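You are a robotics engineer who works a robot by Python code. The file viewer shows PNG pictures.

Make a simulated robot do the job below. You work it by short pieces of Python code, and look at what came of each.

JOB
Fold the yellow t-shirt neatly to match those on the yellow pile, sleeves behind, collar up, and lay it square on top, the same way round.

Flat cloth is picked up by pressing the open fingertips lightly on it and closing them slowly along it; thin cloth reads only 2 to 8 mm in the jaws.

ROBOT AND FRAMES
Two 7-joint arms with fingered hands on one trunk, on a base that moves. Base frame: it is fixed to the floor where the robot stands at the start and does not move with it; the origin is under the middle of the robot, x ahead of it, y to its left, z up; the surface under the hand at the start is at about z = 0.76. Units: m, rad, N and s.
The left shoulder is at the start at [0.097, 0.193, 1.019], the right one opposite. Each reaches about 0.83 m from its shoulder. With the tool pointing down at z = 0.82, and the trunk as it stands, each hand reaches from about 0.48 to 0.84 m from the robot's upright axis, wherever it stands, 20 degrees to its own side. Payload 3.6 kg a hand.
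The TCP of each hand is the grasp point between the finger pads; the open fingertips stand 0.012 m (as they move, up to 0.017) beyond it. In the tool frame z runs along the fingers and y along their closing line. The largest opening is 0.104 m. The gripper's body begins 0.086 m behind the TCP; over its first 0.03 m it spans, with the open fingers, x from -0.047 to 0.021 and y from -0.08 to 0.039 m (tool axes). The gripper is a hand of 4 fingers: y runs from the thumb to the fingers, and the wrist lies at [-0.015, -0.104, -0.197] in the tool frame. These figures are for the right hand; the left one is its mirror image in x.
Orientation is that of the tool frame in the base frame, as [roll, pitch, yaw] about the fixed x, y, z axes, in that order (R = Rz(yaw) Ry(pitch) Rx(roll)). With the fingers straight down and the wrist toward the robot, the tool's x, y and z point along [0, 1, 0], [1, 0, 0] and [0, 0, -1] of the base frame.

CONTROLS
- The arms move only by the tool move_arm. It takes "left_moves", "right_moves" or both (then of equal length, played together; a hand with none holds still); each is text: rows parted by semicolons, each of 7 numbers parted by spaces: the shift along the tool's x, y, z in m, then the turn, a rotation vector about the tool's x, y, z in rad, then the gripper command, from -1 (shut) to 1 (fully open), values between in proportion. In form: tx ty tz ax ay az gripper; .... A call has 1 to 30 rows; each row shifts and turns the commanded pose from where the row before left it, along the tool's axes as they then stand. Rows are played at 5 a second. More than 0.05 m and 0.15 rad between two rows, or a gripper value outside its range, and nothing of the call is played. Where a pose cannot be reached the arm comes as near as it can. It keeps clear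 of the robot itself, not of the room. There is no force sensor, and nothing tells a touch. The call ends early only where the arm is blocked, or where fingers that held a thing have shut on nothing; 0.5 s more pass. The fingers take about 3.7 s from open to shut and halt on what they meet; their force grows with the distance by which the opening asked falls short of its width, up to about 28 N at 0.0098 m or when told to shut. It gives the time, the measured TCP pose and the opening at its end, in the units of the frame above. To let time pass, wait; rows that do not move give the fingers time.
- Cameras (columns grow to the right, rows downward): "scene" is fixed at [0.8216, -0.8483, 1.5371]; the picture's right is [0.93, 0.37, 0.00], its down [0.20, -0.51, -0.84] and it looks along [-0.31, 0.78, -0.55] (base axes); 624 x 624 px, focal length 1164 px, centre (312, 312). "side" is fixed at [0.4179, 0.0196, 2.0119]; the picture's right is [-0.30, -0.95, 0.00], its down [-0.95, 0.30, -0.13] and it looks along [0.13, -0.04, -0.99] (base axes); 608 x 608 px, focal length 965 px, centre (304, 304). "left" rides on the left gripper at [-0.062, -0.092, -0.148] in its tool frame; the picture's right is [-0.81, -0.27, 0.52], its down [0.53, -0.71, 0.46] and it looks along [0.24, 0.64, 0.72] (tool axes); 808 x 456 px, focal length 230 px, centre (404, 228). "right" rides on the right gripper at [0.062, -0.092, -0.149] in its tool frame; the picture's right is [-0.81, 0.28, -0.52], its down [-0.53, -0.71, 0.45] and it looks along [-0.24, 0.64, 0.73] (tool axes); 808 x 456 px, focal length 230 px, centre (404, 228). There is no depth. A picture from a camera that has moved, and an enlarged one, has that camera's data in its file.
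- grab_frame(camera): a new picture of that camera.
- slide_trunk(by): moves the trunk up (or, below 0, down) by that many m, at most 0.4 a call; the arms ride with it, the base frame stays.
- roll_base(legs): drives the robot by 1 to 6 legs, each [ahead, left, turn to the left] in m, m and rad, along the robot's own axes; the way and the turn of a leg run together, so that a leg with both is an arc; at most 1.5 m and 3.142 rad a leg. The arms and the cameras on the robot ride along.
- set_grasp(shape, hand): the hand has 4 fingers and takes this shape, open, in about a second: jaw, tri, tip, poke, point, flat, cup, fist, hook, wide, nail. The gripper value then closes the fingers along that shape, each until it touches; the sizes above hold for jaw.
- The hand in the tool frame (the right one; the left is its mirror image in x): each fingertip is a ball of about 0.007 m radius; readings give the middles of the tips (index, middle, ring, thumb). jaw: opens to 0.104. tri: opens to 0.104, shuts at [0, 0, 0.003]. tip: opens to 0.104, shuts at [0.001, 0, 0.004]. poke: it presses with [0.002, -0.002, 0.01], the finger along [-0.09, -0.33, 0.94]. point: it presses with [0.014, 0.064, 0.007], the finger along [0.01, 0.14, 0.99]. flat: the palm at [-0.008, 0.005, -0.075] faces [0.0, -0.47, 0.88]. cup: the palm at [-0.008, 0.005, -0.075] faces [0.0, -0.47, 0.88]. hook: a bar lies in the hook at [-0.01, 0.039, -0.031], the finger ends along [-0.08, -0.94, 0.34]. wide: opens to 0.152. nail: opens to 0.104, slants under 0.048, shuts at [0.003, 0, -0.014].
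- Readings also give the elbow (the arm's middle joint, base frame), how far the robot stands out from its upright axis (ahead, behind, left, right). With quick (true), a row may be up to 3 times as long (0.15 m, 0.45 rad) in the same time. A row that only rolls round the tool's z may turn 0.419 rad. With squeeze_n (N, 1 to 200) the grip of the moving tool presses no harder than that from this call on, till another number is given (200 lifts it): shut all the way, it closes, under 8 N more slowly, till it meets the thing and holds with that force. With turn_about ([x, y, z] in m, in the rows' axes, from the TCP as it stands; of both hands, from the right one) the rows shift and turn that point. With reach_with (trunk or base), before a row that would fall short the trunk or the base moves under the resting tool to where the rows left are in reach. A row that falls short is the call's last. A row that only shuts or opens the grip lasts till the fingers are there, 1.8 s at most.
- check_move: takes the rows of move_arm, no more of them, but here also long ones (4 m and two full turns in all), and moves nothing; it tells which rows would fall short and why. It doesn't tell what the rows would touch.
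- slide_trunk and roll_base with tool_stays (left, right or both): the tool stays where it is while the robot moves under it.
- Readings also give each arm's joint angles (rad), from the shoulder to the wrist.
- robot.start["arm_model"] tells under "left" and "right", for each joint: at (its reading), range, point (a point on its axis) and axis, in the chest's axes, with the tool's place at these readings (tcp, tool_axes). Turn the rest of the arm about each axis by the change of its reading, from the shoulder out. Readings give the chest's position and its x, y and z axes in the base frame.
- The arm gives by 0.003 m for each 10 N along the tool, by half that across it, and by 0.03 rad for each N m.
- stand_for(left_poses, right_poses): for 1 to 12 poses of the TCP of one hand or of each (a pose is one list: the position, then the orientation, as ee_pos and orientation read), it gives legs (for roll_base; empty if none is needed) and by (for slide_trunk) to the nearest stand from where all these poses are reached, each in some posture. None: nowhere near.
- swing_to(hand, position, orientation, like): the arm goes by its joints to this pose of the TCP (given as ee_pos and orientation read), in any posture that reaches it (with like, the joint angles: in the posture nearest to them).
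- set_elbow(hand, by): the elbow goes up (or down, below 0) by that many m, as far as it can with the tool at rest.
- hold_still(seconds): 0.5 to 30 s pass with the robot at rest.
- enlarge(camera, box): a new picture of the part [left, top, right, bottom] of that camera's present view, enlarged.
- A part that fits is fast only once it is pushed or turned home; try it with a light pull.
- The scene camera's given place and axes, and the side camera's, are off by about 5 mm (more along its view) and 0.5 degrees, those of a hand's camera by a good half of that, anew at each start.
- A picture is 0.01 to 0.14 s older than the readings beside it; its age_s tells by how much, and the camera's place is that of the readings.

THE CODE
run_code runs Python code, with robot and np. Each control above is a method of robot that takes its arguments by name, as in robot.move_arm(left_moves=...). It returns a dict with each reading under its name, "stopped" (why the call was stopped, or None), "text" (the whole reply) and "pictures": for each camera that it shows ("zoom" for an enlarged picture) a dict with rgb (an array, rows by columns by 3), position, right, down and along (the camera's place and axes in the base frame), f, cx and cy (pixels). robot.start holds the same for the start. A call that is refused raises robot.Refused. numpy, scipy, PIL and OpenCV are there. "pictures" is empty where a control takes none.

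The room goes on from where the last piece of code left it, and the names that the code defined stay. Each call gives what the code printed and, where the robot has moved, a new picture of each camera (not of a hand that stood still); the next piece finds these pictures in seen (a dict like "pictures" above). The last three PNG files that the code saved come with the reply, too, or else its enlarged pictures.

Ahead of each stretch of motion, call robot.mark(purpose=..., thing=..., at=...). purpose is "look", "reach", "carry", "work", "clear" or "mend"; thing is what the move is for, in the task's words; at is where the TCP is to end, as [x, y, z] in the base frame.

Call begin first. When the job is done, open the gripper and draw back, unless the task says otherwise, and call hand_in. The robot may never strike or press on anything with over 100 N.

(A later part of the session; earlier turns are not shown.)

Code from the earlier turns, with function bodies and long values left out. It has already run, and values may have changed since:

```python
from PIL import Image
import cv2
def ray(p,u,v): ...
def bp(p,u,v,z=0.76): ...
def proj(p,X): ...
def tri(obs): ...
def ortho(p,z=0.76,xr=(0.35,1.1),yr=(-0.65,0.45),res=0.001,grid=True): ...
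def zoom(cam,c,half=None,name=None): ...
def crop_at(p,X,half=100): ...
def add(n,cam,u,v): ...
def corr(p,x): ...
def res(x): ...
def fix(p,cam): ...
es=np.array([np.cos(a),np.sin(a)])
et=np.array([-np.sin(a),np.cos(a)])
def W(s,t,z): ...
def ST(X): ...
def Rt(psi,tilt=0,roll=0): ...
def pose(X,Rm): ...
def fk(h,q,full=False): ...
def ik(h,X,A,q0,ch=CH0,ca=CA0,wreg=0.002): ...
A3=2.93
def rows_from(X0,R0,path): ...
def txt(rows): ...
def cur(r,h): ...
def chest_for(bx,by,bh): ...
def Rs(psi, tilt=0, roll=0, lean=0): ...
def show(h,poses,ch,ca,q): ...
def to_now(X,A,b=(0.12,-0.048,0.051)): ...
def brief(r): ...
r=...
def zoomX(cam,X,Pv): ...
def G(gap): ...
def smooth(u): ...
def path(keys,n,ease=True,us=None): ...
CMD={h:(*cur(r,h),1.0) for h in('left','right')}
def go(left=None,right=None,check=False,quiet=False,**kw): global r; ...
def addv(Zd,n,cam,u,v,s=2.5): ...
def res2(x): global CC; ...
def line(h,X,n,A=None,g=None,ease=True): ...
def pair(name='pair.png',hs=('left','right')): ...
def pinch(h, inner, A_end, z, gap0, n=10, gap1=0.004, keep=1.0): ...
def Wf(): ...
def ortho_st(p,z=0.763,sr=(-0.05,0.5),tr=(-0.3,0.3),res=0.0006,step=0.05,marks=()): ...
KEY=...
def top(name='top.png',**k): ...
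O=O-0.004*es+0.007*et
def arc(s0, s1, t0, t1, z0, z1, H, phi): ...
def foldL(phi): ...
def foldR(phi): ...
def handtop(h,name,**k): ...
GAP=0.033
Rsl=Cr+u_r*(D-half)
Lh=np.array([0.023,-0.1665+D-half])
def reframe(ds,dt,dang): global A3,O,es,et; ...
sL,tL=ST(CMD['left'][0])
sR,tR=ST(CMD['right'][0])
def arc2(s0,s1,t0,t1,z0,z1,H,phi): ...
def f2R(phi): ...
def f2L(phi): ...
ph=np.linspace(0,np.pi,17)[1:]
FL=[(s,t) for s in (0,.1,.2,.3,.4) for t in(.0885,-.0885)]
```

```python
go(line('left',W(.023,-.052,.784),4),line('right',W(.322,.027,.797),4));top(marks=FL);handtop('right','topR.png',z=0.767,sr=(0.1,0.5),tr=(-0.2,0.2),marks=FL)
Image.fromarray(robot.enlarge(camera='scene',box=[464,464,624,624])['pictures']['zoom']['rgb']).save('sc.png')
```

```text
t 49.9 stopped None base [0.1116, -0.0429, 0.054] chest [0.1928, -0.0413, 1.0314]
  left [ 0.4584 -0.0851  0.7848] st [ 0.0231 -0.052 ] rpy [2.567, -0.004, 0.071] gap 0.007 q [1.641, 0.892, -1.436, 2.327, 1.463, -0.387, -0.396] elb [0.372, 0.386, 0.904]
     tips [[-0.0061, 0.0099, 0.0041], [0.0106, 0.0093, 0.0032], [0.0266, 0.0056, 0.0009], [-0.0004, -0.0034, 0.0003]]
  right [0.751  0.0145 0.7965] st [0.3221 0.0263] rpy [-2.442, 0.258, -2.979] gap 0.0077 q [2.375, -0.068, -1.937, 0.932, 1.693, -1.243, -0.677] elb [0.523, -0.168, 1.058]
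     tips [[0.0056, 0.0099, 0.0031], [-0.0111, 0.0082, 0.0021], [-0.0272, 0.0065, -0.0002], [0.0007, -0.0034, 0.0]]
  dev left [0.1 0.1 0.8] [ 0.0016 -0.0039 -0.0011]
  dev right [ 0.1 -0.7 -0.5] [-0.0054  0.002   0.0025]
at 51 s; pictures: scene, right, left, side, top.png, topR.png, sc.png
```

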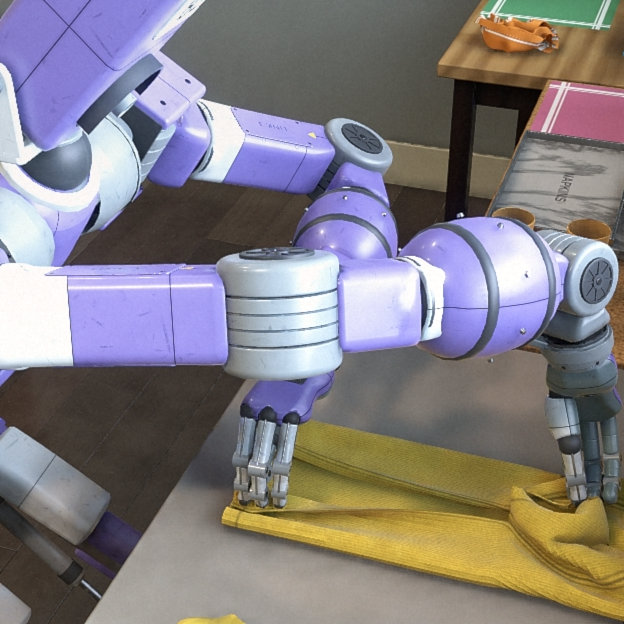

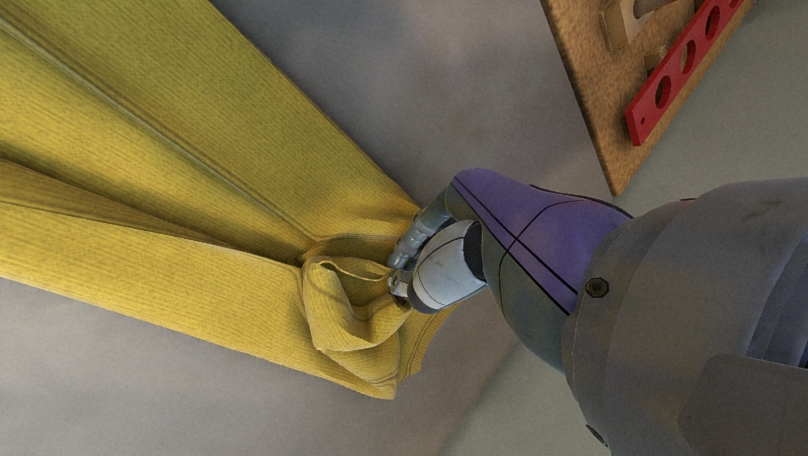

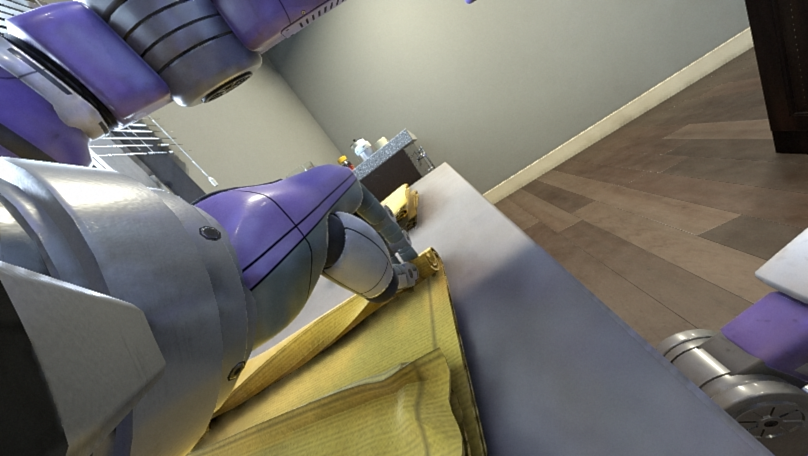

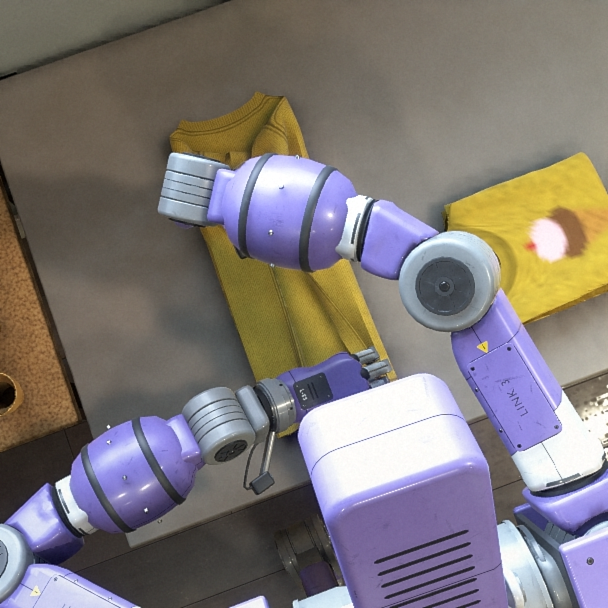

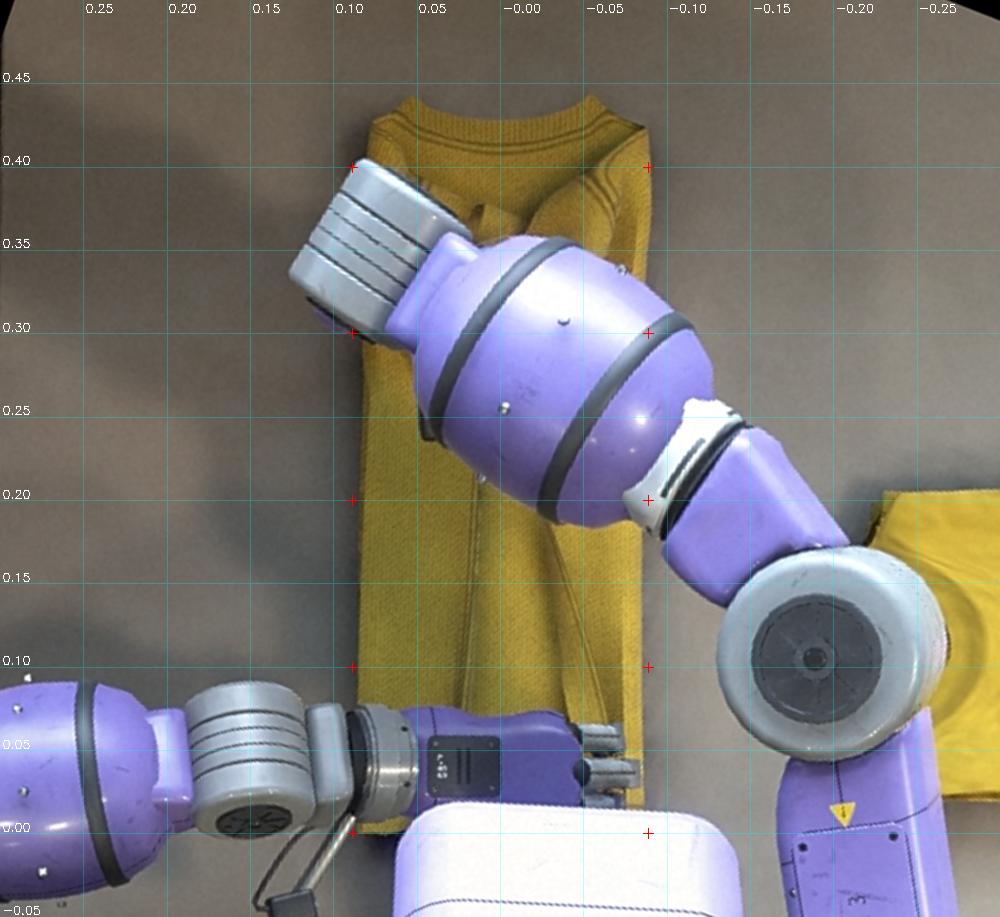

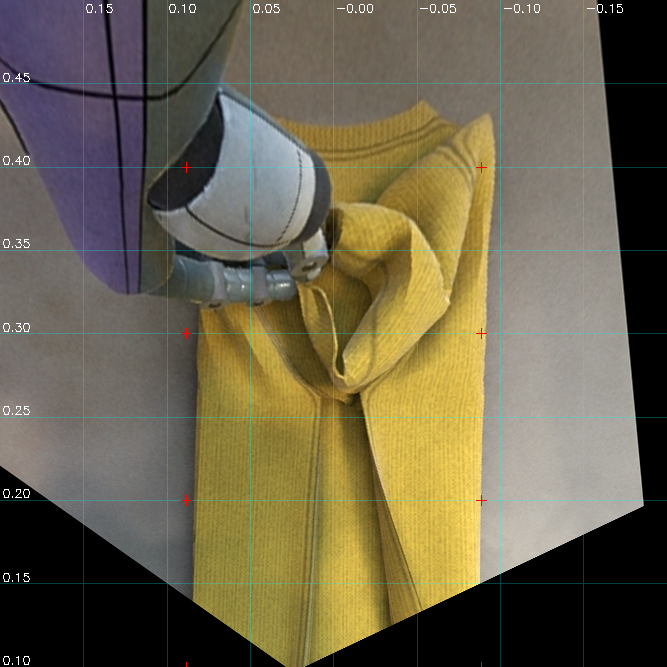

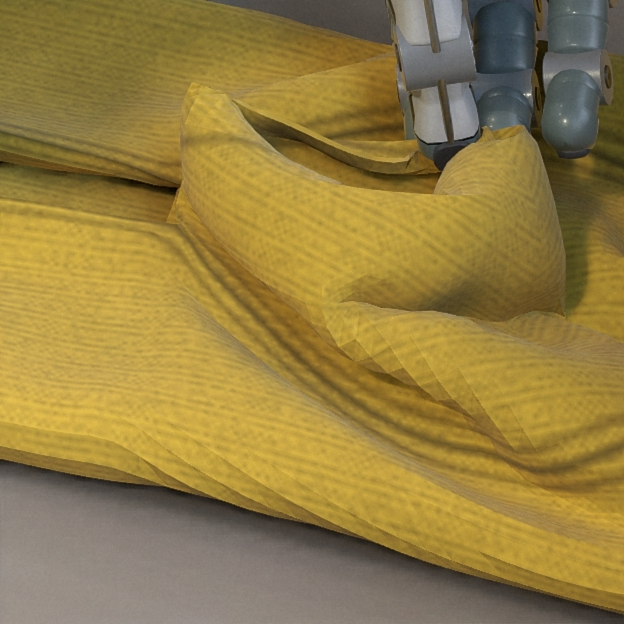

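```python
robot.mark(purpose='clear',thing='yellow t-shirt, let go of right flap',at=[float(v) for v in W(.322,.038,.803)])
g=G(0.028)
pl=path([CMD['left'],(W(.023,-.040,.787),Rs(-90,24),g)],5,ease=False)
pr=path([CMD['right'],(W(.322,.038,.804),Rs(95,-32,0,13),g)],5,ease=False)
go(pl,pr);pair();handtop('right','topR.png',z=0.767,sr=(0.1,0.5),tr=(-0.2,0.2),marks=FL)
def scz(box,name='sc.png'): Image.fromarray(robot.enlarge(camera='scene',box=box)['pictures']['zoom']['rgb']).save(name)
scz([464,464,624,624])
```

```text
t 52.2 stopped None base [0.1116, -0.0429, 0.054] chest [0.193, -0.0414, 1.0309]
  left [ 0.4578 -0.0733  0.7874] st [ 0.0233 -0.0401] rpy [2.719, -0.002, 0.071] gap 0.0262 q [1.726, 0.874, -1.419, 2.365, 1.349, -0.569, -0.183] elb [0.385, 0.383, 0.918]
     tips [[-0.0063, 0.0213, 0.0039], [0.0109, 0.0204, 0.0035], [0.0273, 0.0221, -0.0005], [0.0001, -0.0222, 0.0025]]
  right [0.7499 0.0254 0.8029] st [0.3218 0.0373] rpy [-2.559, 0.226, -2.979] gap 0.0278 q [2.32, -0.021, -1.773, 0.922, 1.655, -1.272, -0.74] elb [0.527, -0.181, 1.045]
     tips [[0.0059, 0.0214, 0.004], [-0.0104, 0.0208, 0.0042], [-0.0269, 0.022, 0.0], [0.0001, -0.022, 0.0028]]
  dev left [ 0.3 -0.1  0.4] [-0.0036 -0.0023 -0.0011]
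  dev right [-0.2 -0.7 -1.1] [-0.0038 -0.0006  0.0001]
at 52 s; pictures: scene, right, left, side, pair.png, topR.png, sc.png
```

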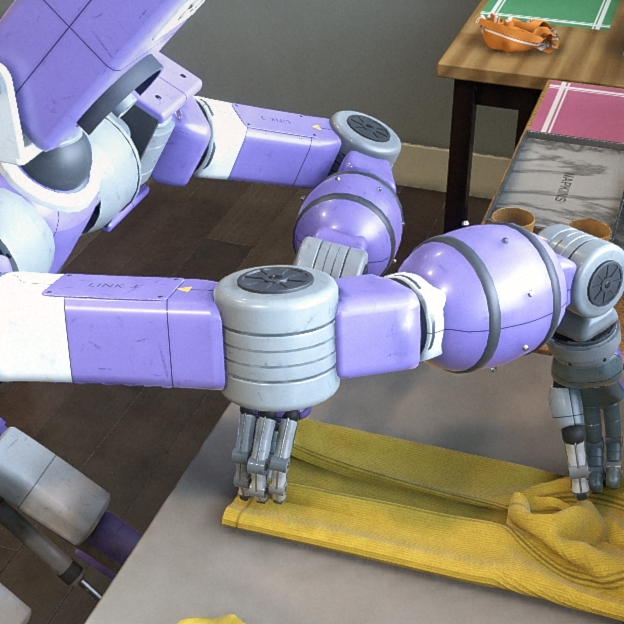

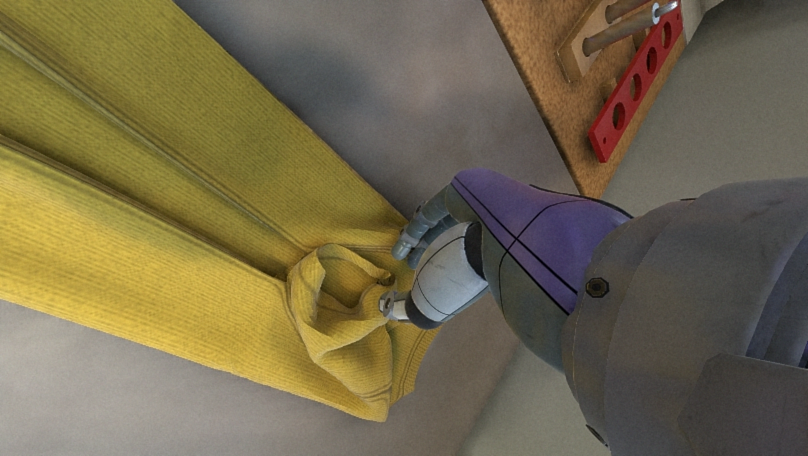

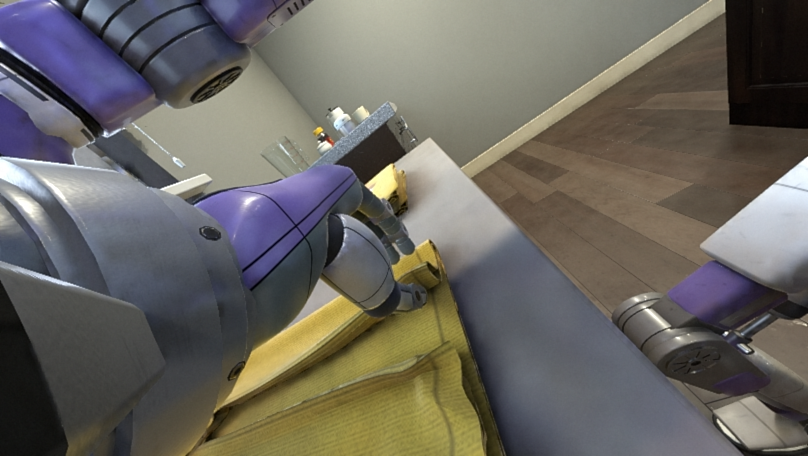

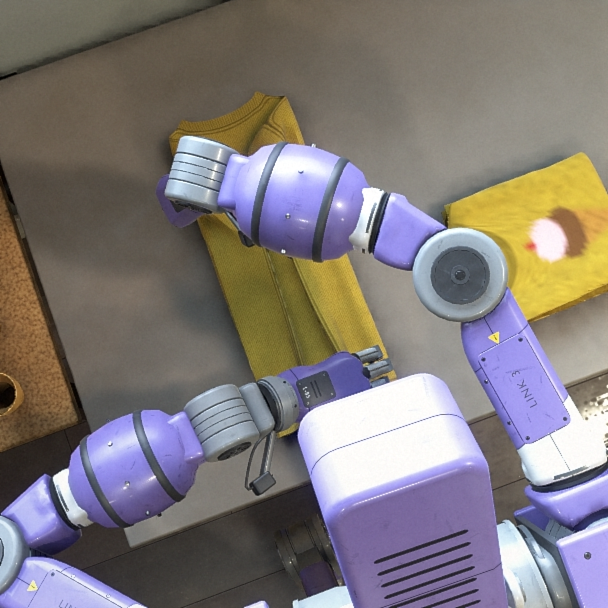

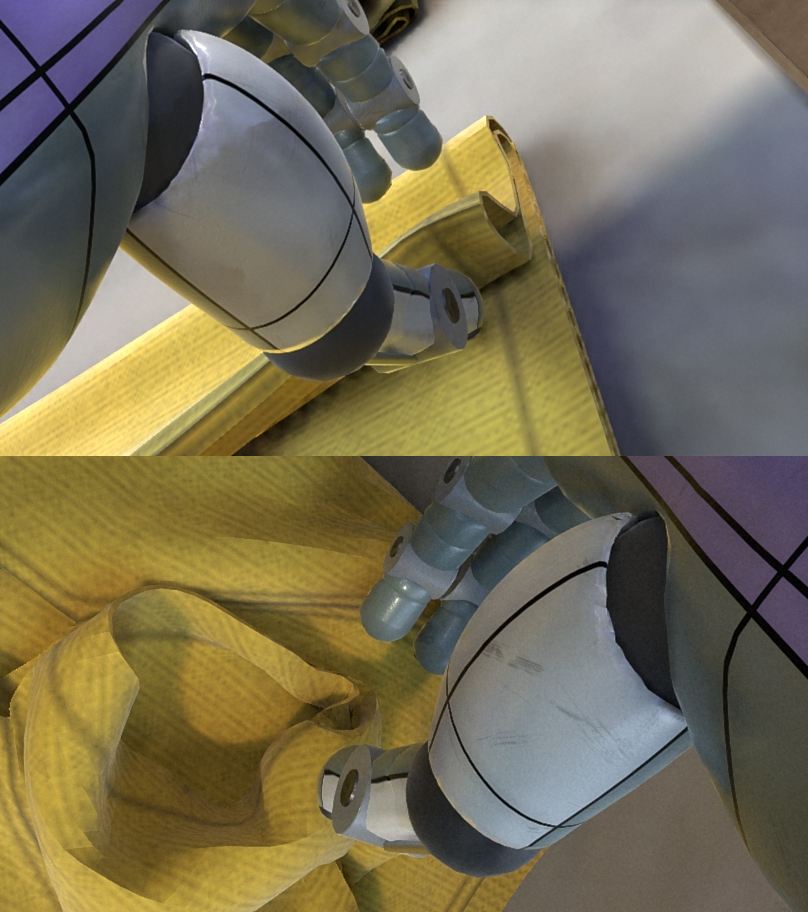

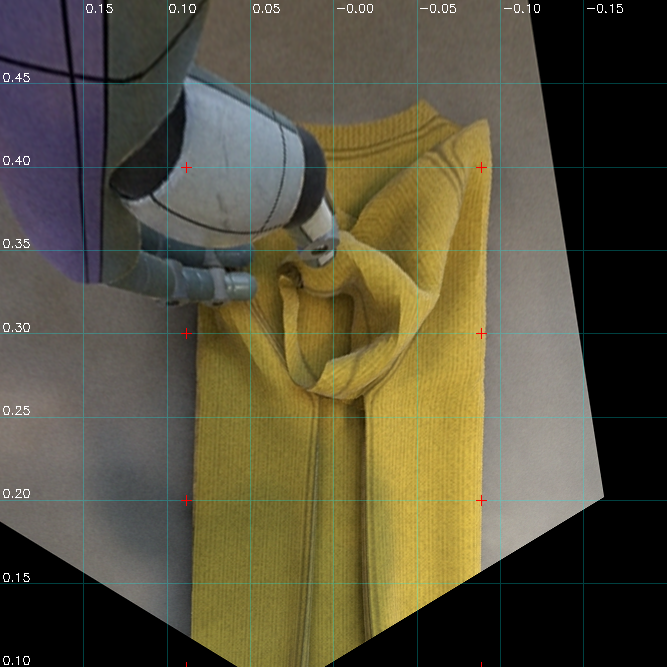

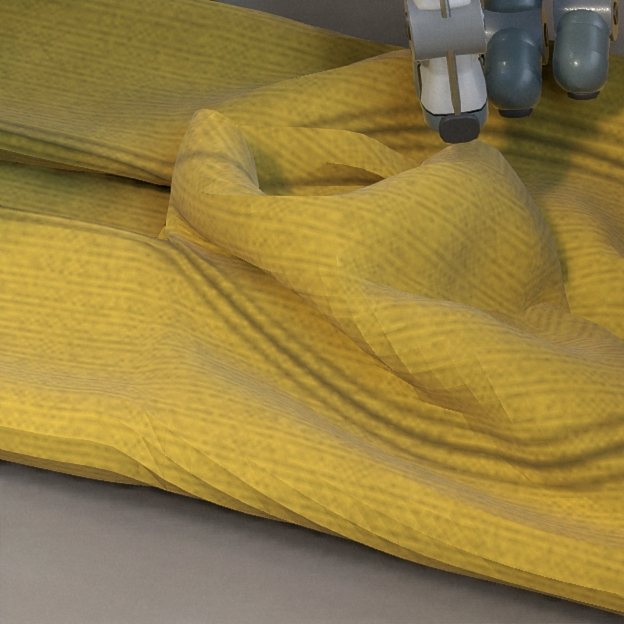

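```python
zr=fix(robot.enlarge(camera='right',box=[225,225,465,425])['pictures']['zoom'],'right')
zs=fix(robot.enlarge(camera='scene',box=[484,464,624,604])['pictures']['zoom'],'scene')
print(zr['rgb'].shape,zs['rgb'].shape)
def wire(p,pts,col=(255,0,0)):
    im=p['rgb'].copy()
    for X in pts:
        u,v=proj(p,X);cv2.circle(im,(int(u),int(v)),3,col,-1)
    return im
```

```text
(456, 808, 3) (624, 624, 3)
at 52 s; pictures: 185_zoom.png, 186_zoom.png
```

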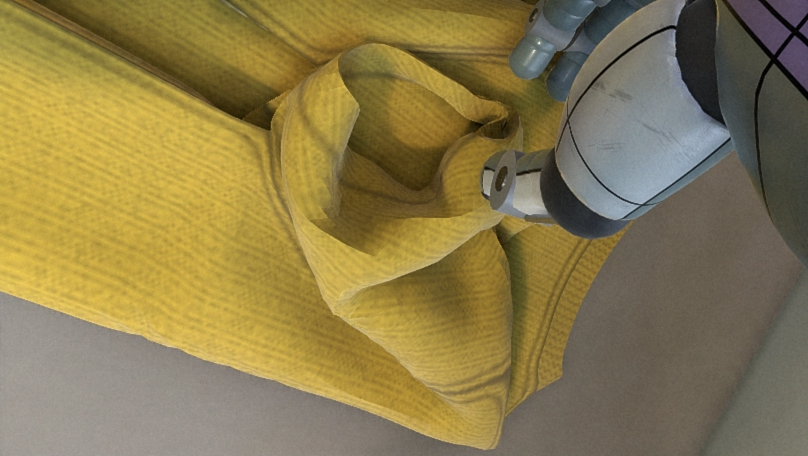

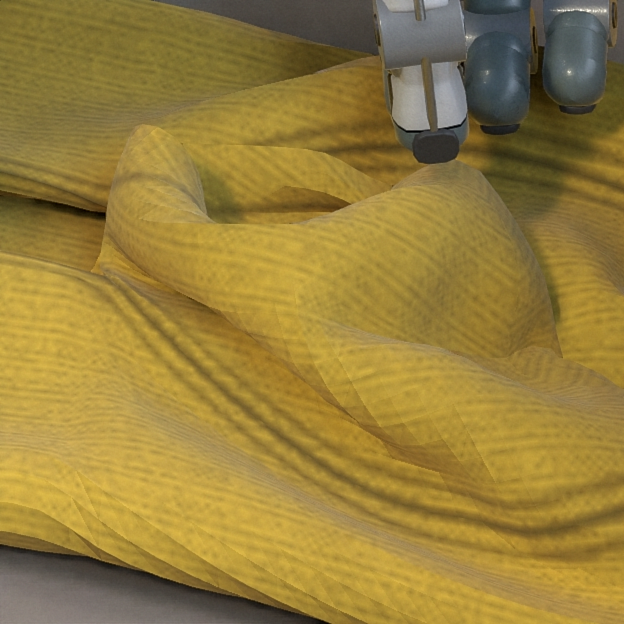

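```python
def t3(*o):
    X,e=tri(list(o));print(np.round(ST(X),4),round(X[2],4),e);return X
for nm,a,b in [('lower corner',(340,62),(150,126)),('ridge mid',(365,255),(300,225)),('ridge knot',(335,310),(315,320)),('armpit',(270,132),(97,270)),('inner wall',(440,85),(320,153)),('top seam base',(497,232),(560,352)),('rim near',(358,108),(203,195))]:
    print(nm,end=' ');t3((zr,*a),(zs,*b))
for zz in (.775,.785,.795):
    print(zz,[np.round(ST(bp(zr,*uv,zz)),3) for uv in [(347,148),(410,190),(435,180),(480,130),(390,200)]],'peak',np.round(ST(bp(zs,455,163,zz+.012)),3))
```

```text
lower corner [0.2625 0.0165] 0.7927 [array([2.8, 1. ]), array([-3.8,  0.5])]
ridge mid [ 0.2983 -0.0232] 0.8094 [array([1.7, 0.4]), array([-2.2,  0.8])]
ridge knot [ 0.3044 -0.0431] 0.8031 [array([2.8, 0.6]), array([-3.9,  1.1])]
armpit [ 0.2599 -0.0147] 0.7788 [array([-4.3, -1.4]), array([ 6.4, -0.2])]
inner wall [0.2972 0.0273] 0.7848 [array([4.6, 1.3]), array([-7.2,  2.4])]
top seam base [ 0.3544 -0.0084] 0.7777 [array([-2.3, -0.4]), array([ 4.1, -1.9])]
rim near [0.2769 0.0065] 0.786 [array([-0., -0.]), array([0.2, 0.1])]
0.775 [array([ 0.286, -0.009]), array([ 0.315, -0.011]), array([ 0.321, -0.003]), array([0.324, 0.021]), array([ 0.31 , -0.017])] peak [0.327 0.032]
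0.785 [array([ 0.282, -0.006]), array([ 0.31 , -0.008]), array([ 0.315, -0.001]), array([0.318, 0.022]), array([ 0.306, -0.014])] peak [0.327 0.02 ]
0.795 [array([ 0.279, -0.004]), array([ 0.305, -0.005]), array([0.31 , 0.001]), array([0.313, 0.022]), array([ 0.301, -0.011])] peak [0.327 0.008]
at 52 s; pictures: none, as the robot has not moved
```

```python
def tipkey(Xtip,A,gap,which):
    off=np.array([0,(gap/2+.007),.004]) if which=='f' else np.array([0,-(gap/2+.007),.003])
    return (np.array(Xtip)-A@off,A,G(gap))
pl=path([CMD['left'],tipkey(W(.023,-.064,.786),Rs(-90,4),.028,'f'),tipkey(W(.023,-.055,.780),Rs(-90,-12),.028,'f'),tipkey(W(.023,-.03,.7795),Rs(-90,-15),.028,'f'),tipkey(W(.023,-.008,.780),Rs(-90,-15),.028,'f'),tipkey(W(.035,.01,.82),Rs(-85,-10),.028,'f')],12)
pr=path([CMD['right'],tipkey(W(.326,.002,.822),Rs(93,-18,0,10),.032,'t'),tipkey(W(.327,-.015,.815),Rs(90,-4,0,7),.036,'t'),tipkey(W(.327,-.016,.793),Rs(90,0,0,5),.036,'t')],12)
robot.mark(purpose='mend',thing='yellow t-shirt, rucked right sleeve and curled hem edge',at=[float(v) for v in pr[-1][0]])
go(pl,pr);pair();scz([464,444,624,604]);top(marks=FL)
```

```text
t 55.2 stopped None base [0.1116, -0.0429, 0.054] chest [0.1928, -0.0414, 1.0316]
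  left [ 0.4634 -0.0026  0.8274] st [0.034 0.03 ] rpy [-2.969, -0.003, 0.155] gap 0.0269 q [2.126, 0.738, -1.396, 2.367, 1.527, -1.23, 0.164] elb [0.438, 0.354, 1.002]
     tips [[-0.0063, 0.0213, 0.0039], [0.0109, 0.0204, 0.0035], [0.0273, 0.0221, -0.0005], [0.0001, -0.0222, 0.0025]]
  right [ 0.7569 -0.0026  0.7955] st [0.3267 0.0088] rpy [-3.142, 0.085, -3.072] gap 0.0355 q [2.11, 0.288, -1.445, 0.97, 1.929, -1.154, -1.044] elb [0.528, -0.277, 0.991]
     tips [[0.0056, 0.0249, 0.0043], [-0.0109, 0.0253, 0.0036], [-0.028, 0.0248, 0.0004], [-0.0006, -0.0242, 0.0029]]
  dev left [ 0.7  0.1 -0.2] [-0.0014 -0.0033 -0.0044]
  dev right [ 0.  -0.2 -0.5] [ 0.0002  0.0023 -0.0025]
at 55 s; pictures: scene, right, left, side, pair.png, sc.png, top.png
```

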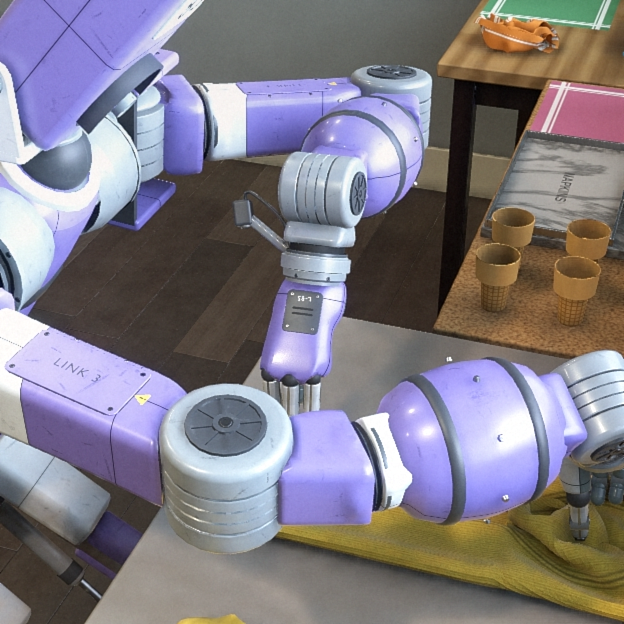

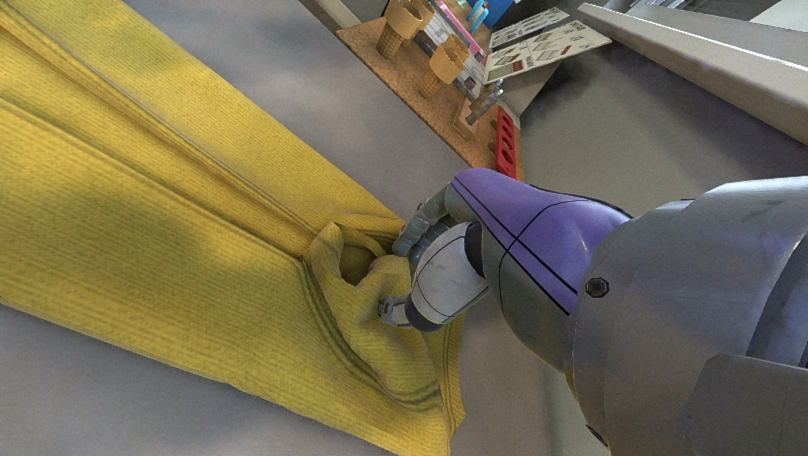

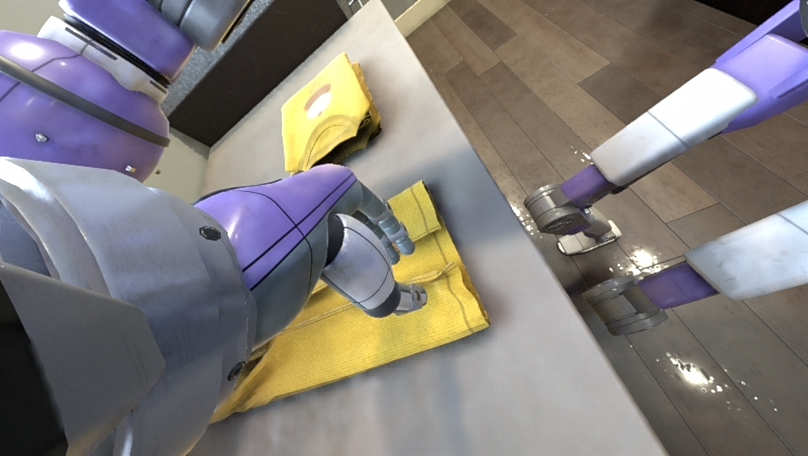

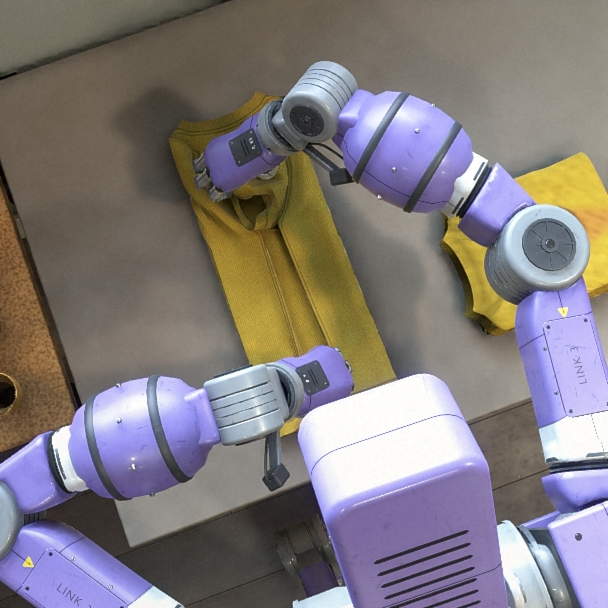

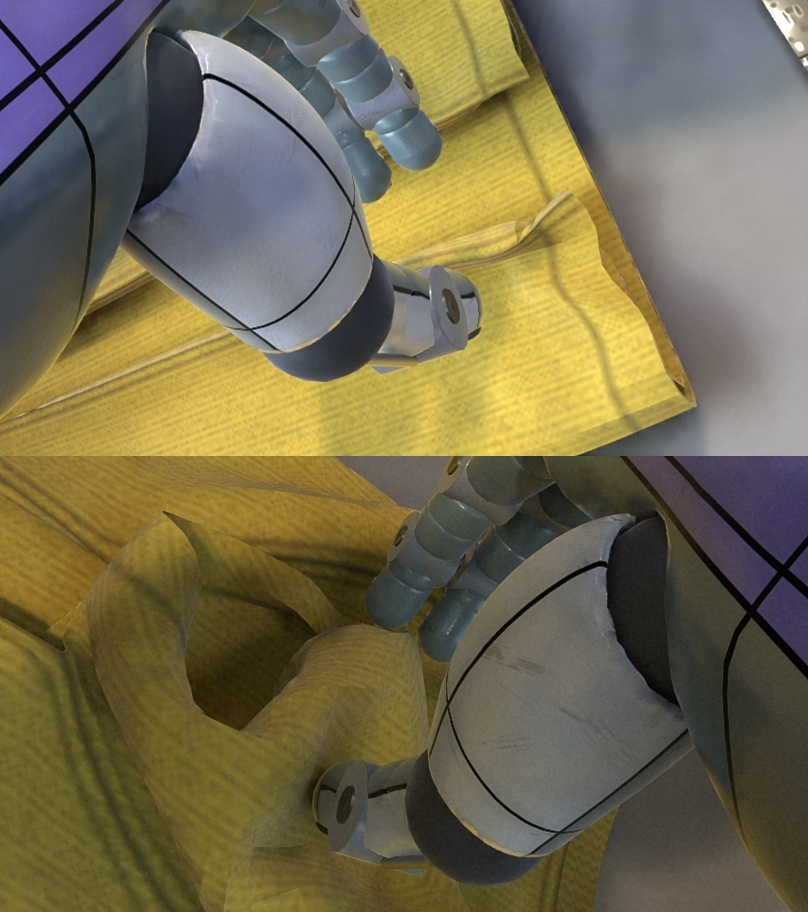

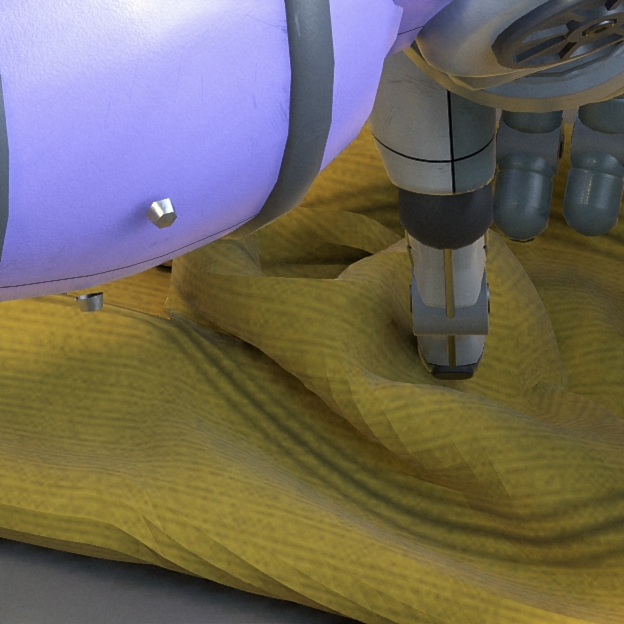

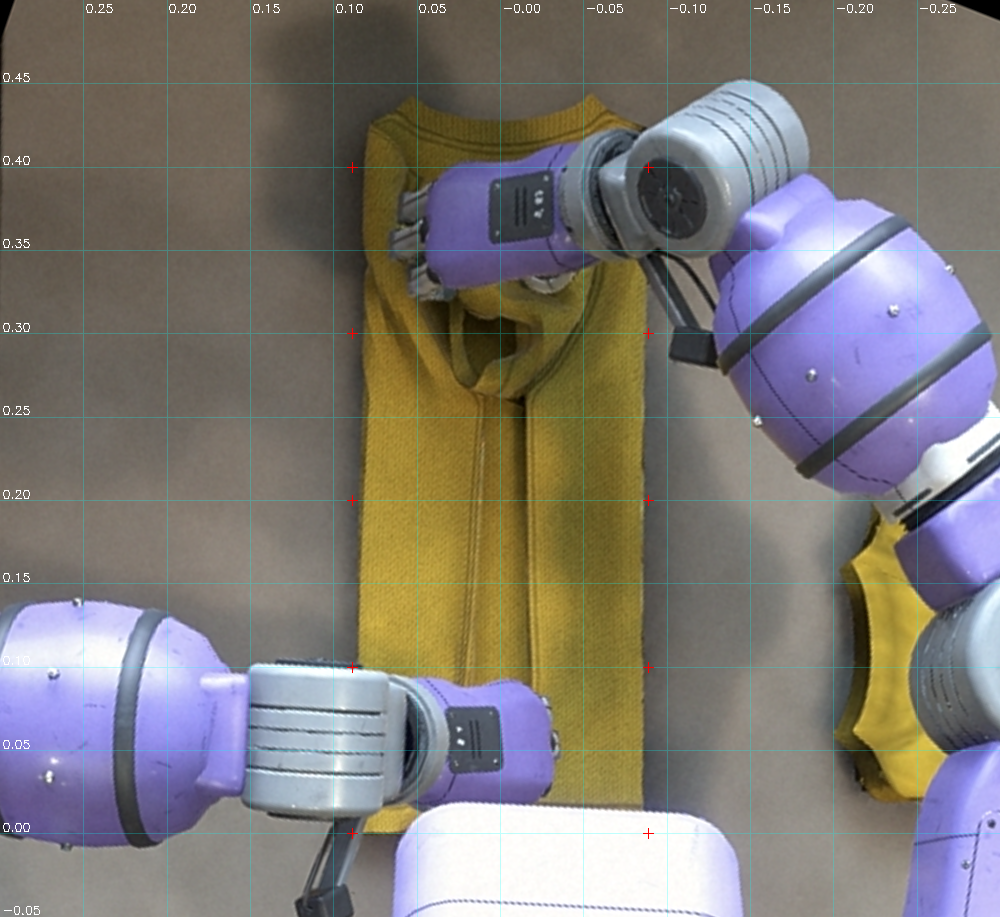

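```python
robot.mark(purpose='mend',thing='yellow t-shirt, pull right sleeve flat',at=[float(v) for v in W(.338,.046,.80)])
go(None,pinch('right',+1,Rs(90,0,0,5),.796,.036,n=7,keep=0.55),quiet=True)
print(r['right_finger_gap'])
go(None,path([CMD['right'],(W(.333,.032,.803),Rs(92,-10,0,9),-1),(W(.340,.046,.802),Rs(94,-20,0,13),-1)],5));pair(hs=('right',));scz([464,424,624,584]);top(marks=FL)
```

```text
dev left [ 0.2  0.2 -0.3] [-0.0014 -0.0033 -0.0044]
  dev right [ 0.1 -0.2 -0.6] [-0.0017  0.0021 -0.0026]
0.0122
t 58.8 stopped None base [0.1116, -0.0429, 0.054] chest [0.1929, -0.0415, 1.0311]
  left [ 0.4629 -0.0027  0.8273] st [0.0335 0.0299] rpy [-2.967, -0.003, 0.155] gap 0.0269 q [2.128, 0.737, -1.396, 2.367, 1.529, -1.232, 0.166] elb [0.438, 0.353, 1.002]
     tips [[-0.0063, 0.0213, 0.0039], [0.0109, 0.0204, 0.0035], [0.0273, 0.0221, -0.0005], [0.0001, -0.0222, 0.0025]]
  right [0.7677 0.0351 0.8013] st [0.3402 0.0457] rpy [-2.776, 0.225, -2.999] gap 0.007 q [2.255, 0.038, -1.655, 0.866, 1.719, -1.182, -0.883] elb [0.531, -0.199, 1.029]
     tips [[0.0063, 0.0108, 0.0033], [-0.0115, 0.0079, 0.0019], [-0.0265, 0.0061, -0.0009], [0.0014, -0.0013, 0.0004]]
  dev left [ 0.2  0.  -0.3] [ 0.0005 -0.003  -0.0043]
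  dev right [ 0.3 -0.3 -0.7] [-0.0006  0.0013 -0.0012]
at 59 s; pictures: scene, right, side, pair.png, sc.png, top.png
```

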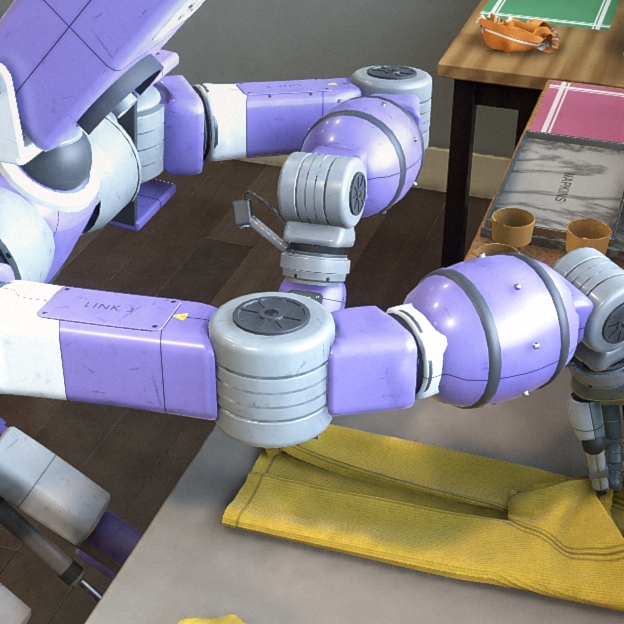

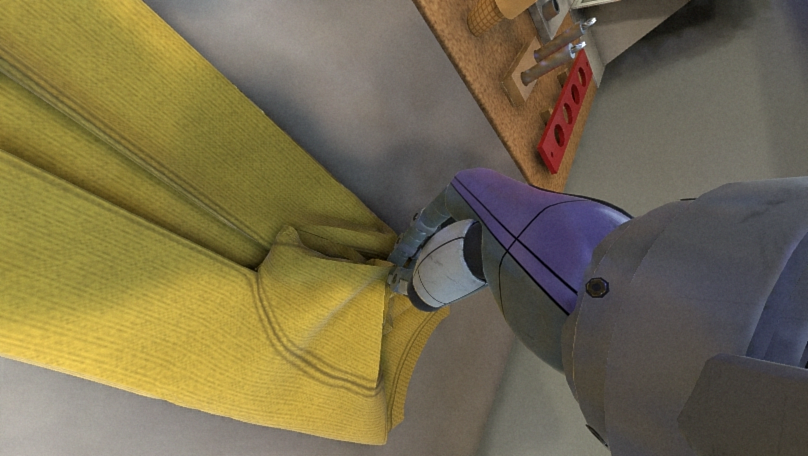

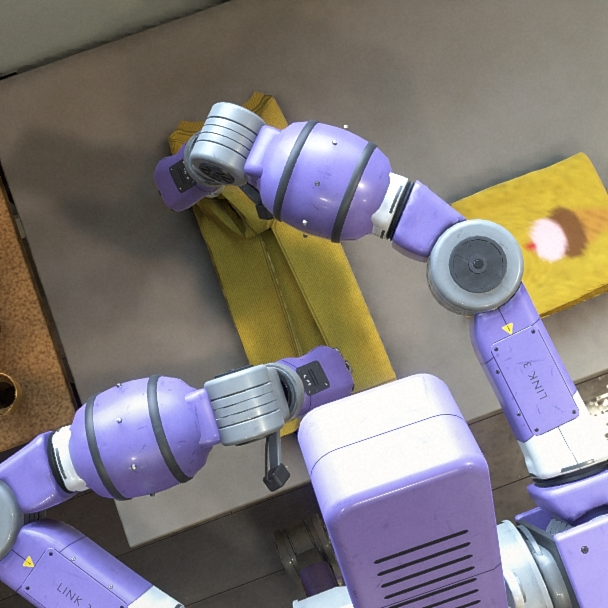

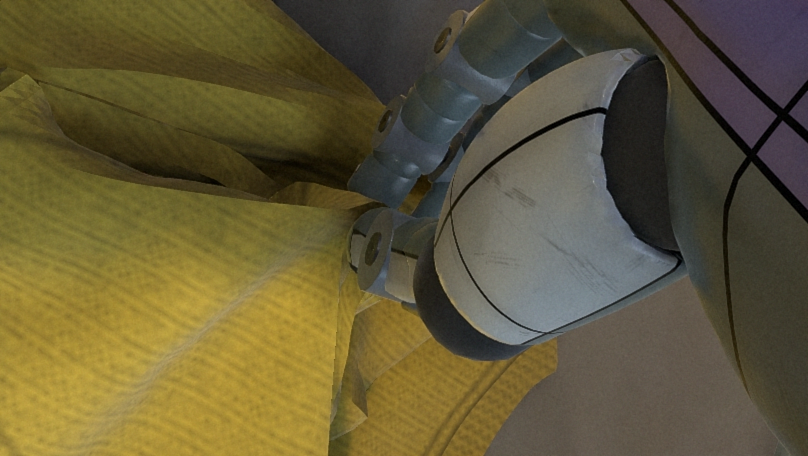

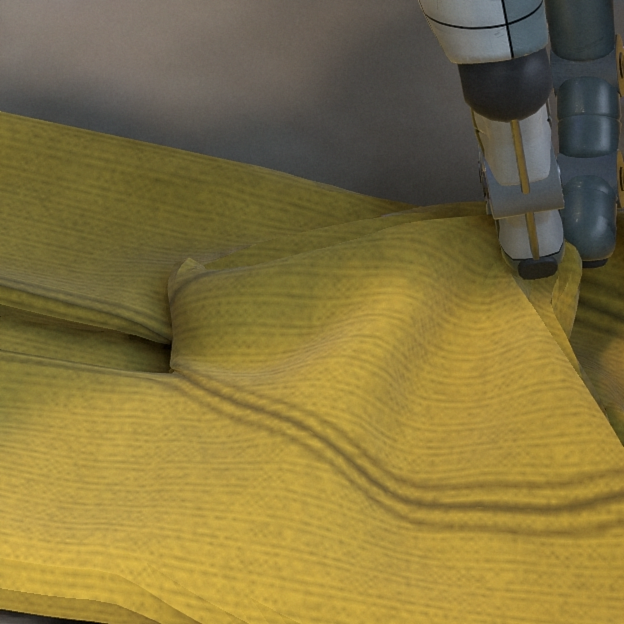

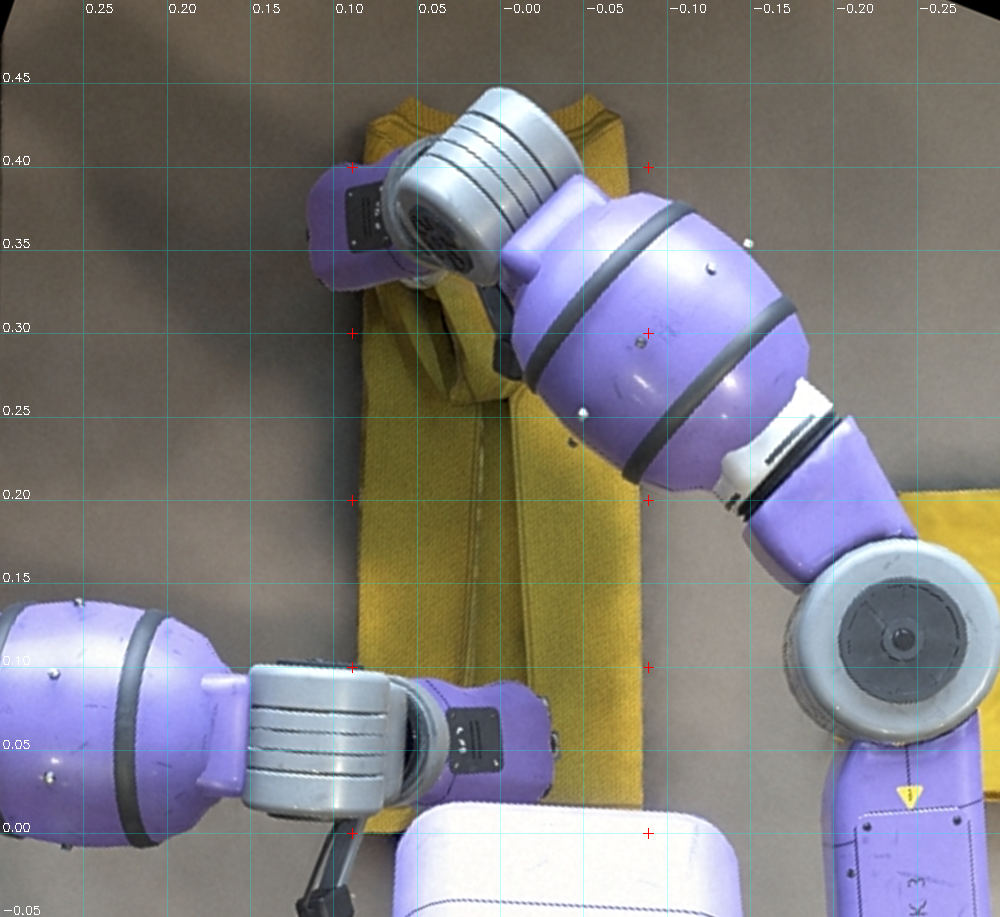

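```python
go(None,path([CMD['right'],(W(.338,.033,.800),Rs(94,-20,0,12),-1),(W(.336,.025,.791),Rs(94,-22,0,11),-1)],5),quiet=True)
handtop('right','topR.png',z=0.767,sr=(0.1,0.5),tr=(-0.2,0.2),marks=FL);scz([464,444,624,604]);top(marks=FL)
```

```text
dev left [ 0.3  0.3 -0.4] [-0.0014 -0.0033 -0.0044]
  dev right [ 0.5 -0.3 -0.8] [-0.0027  0.0042  0.001 ]
at 60 s; pictures: scene, right, side, topR.png, sc.png, top.png
```

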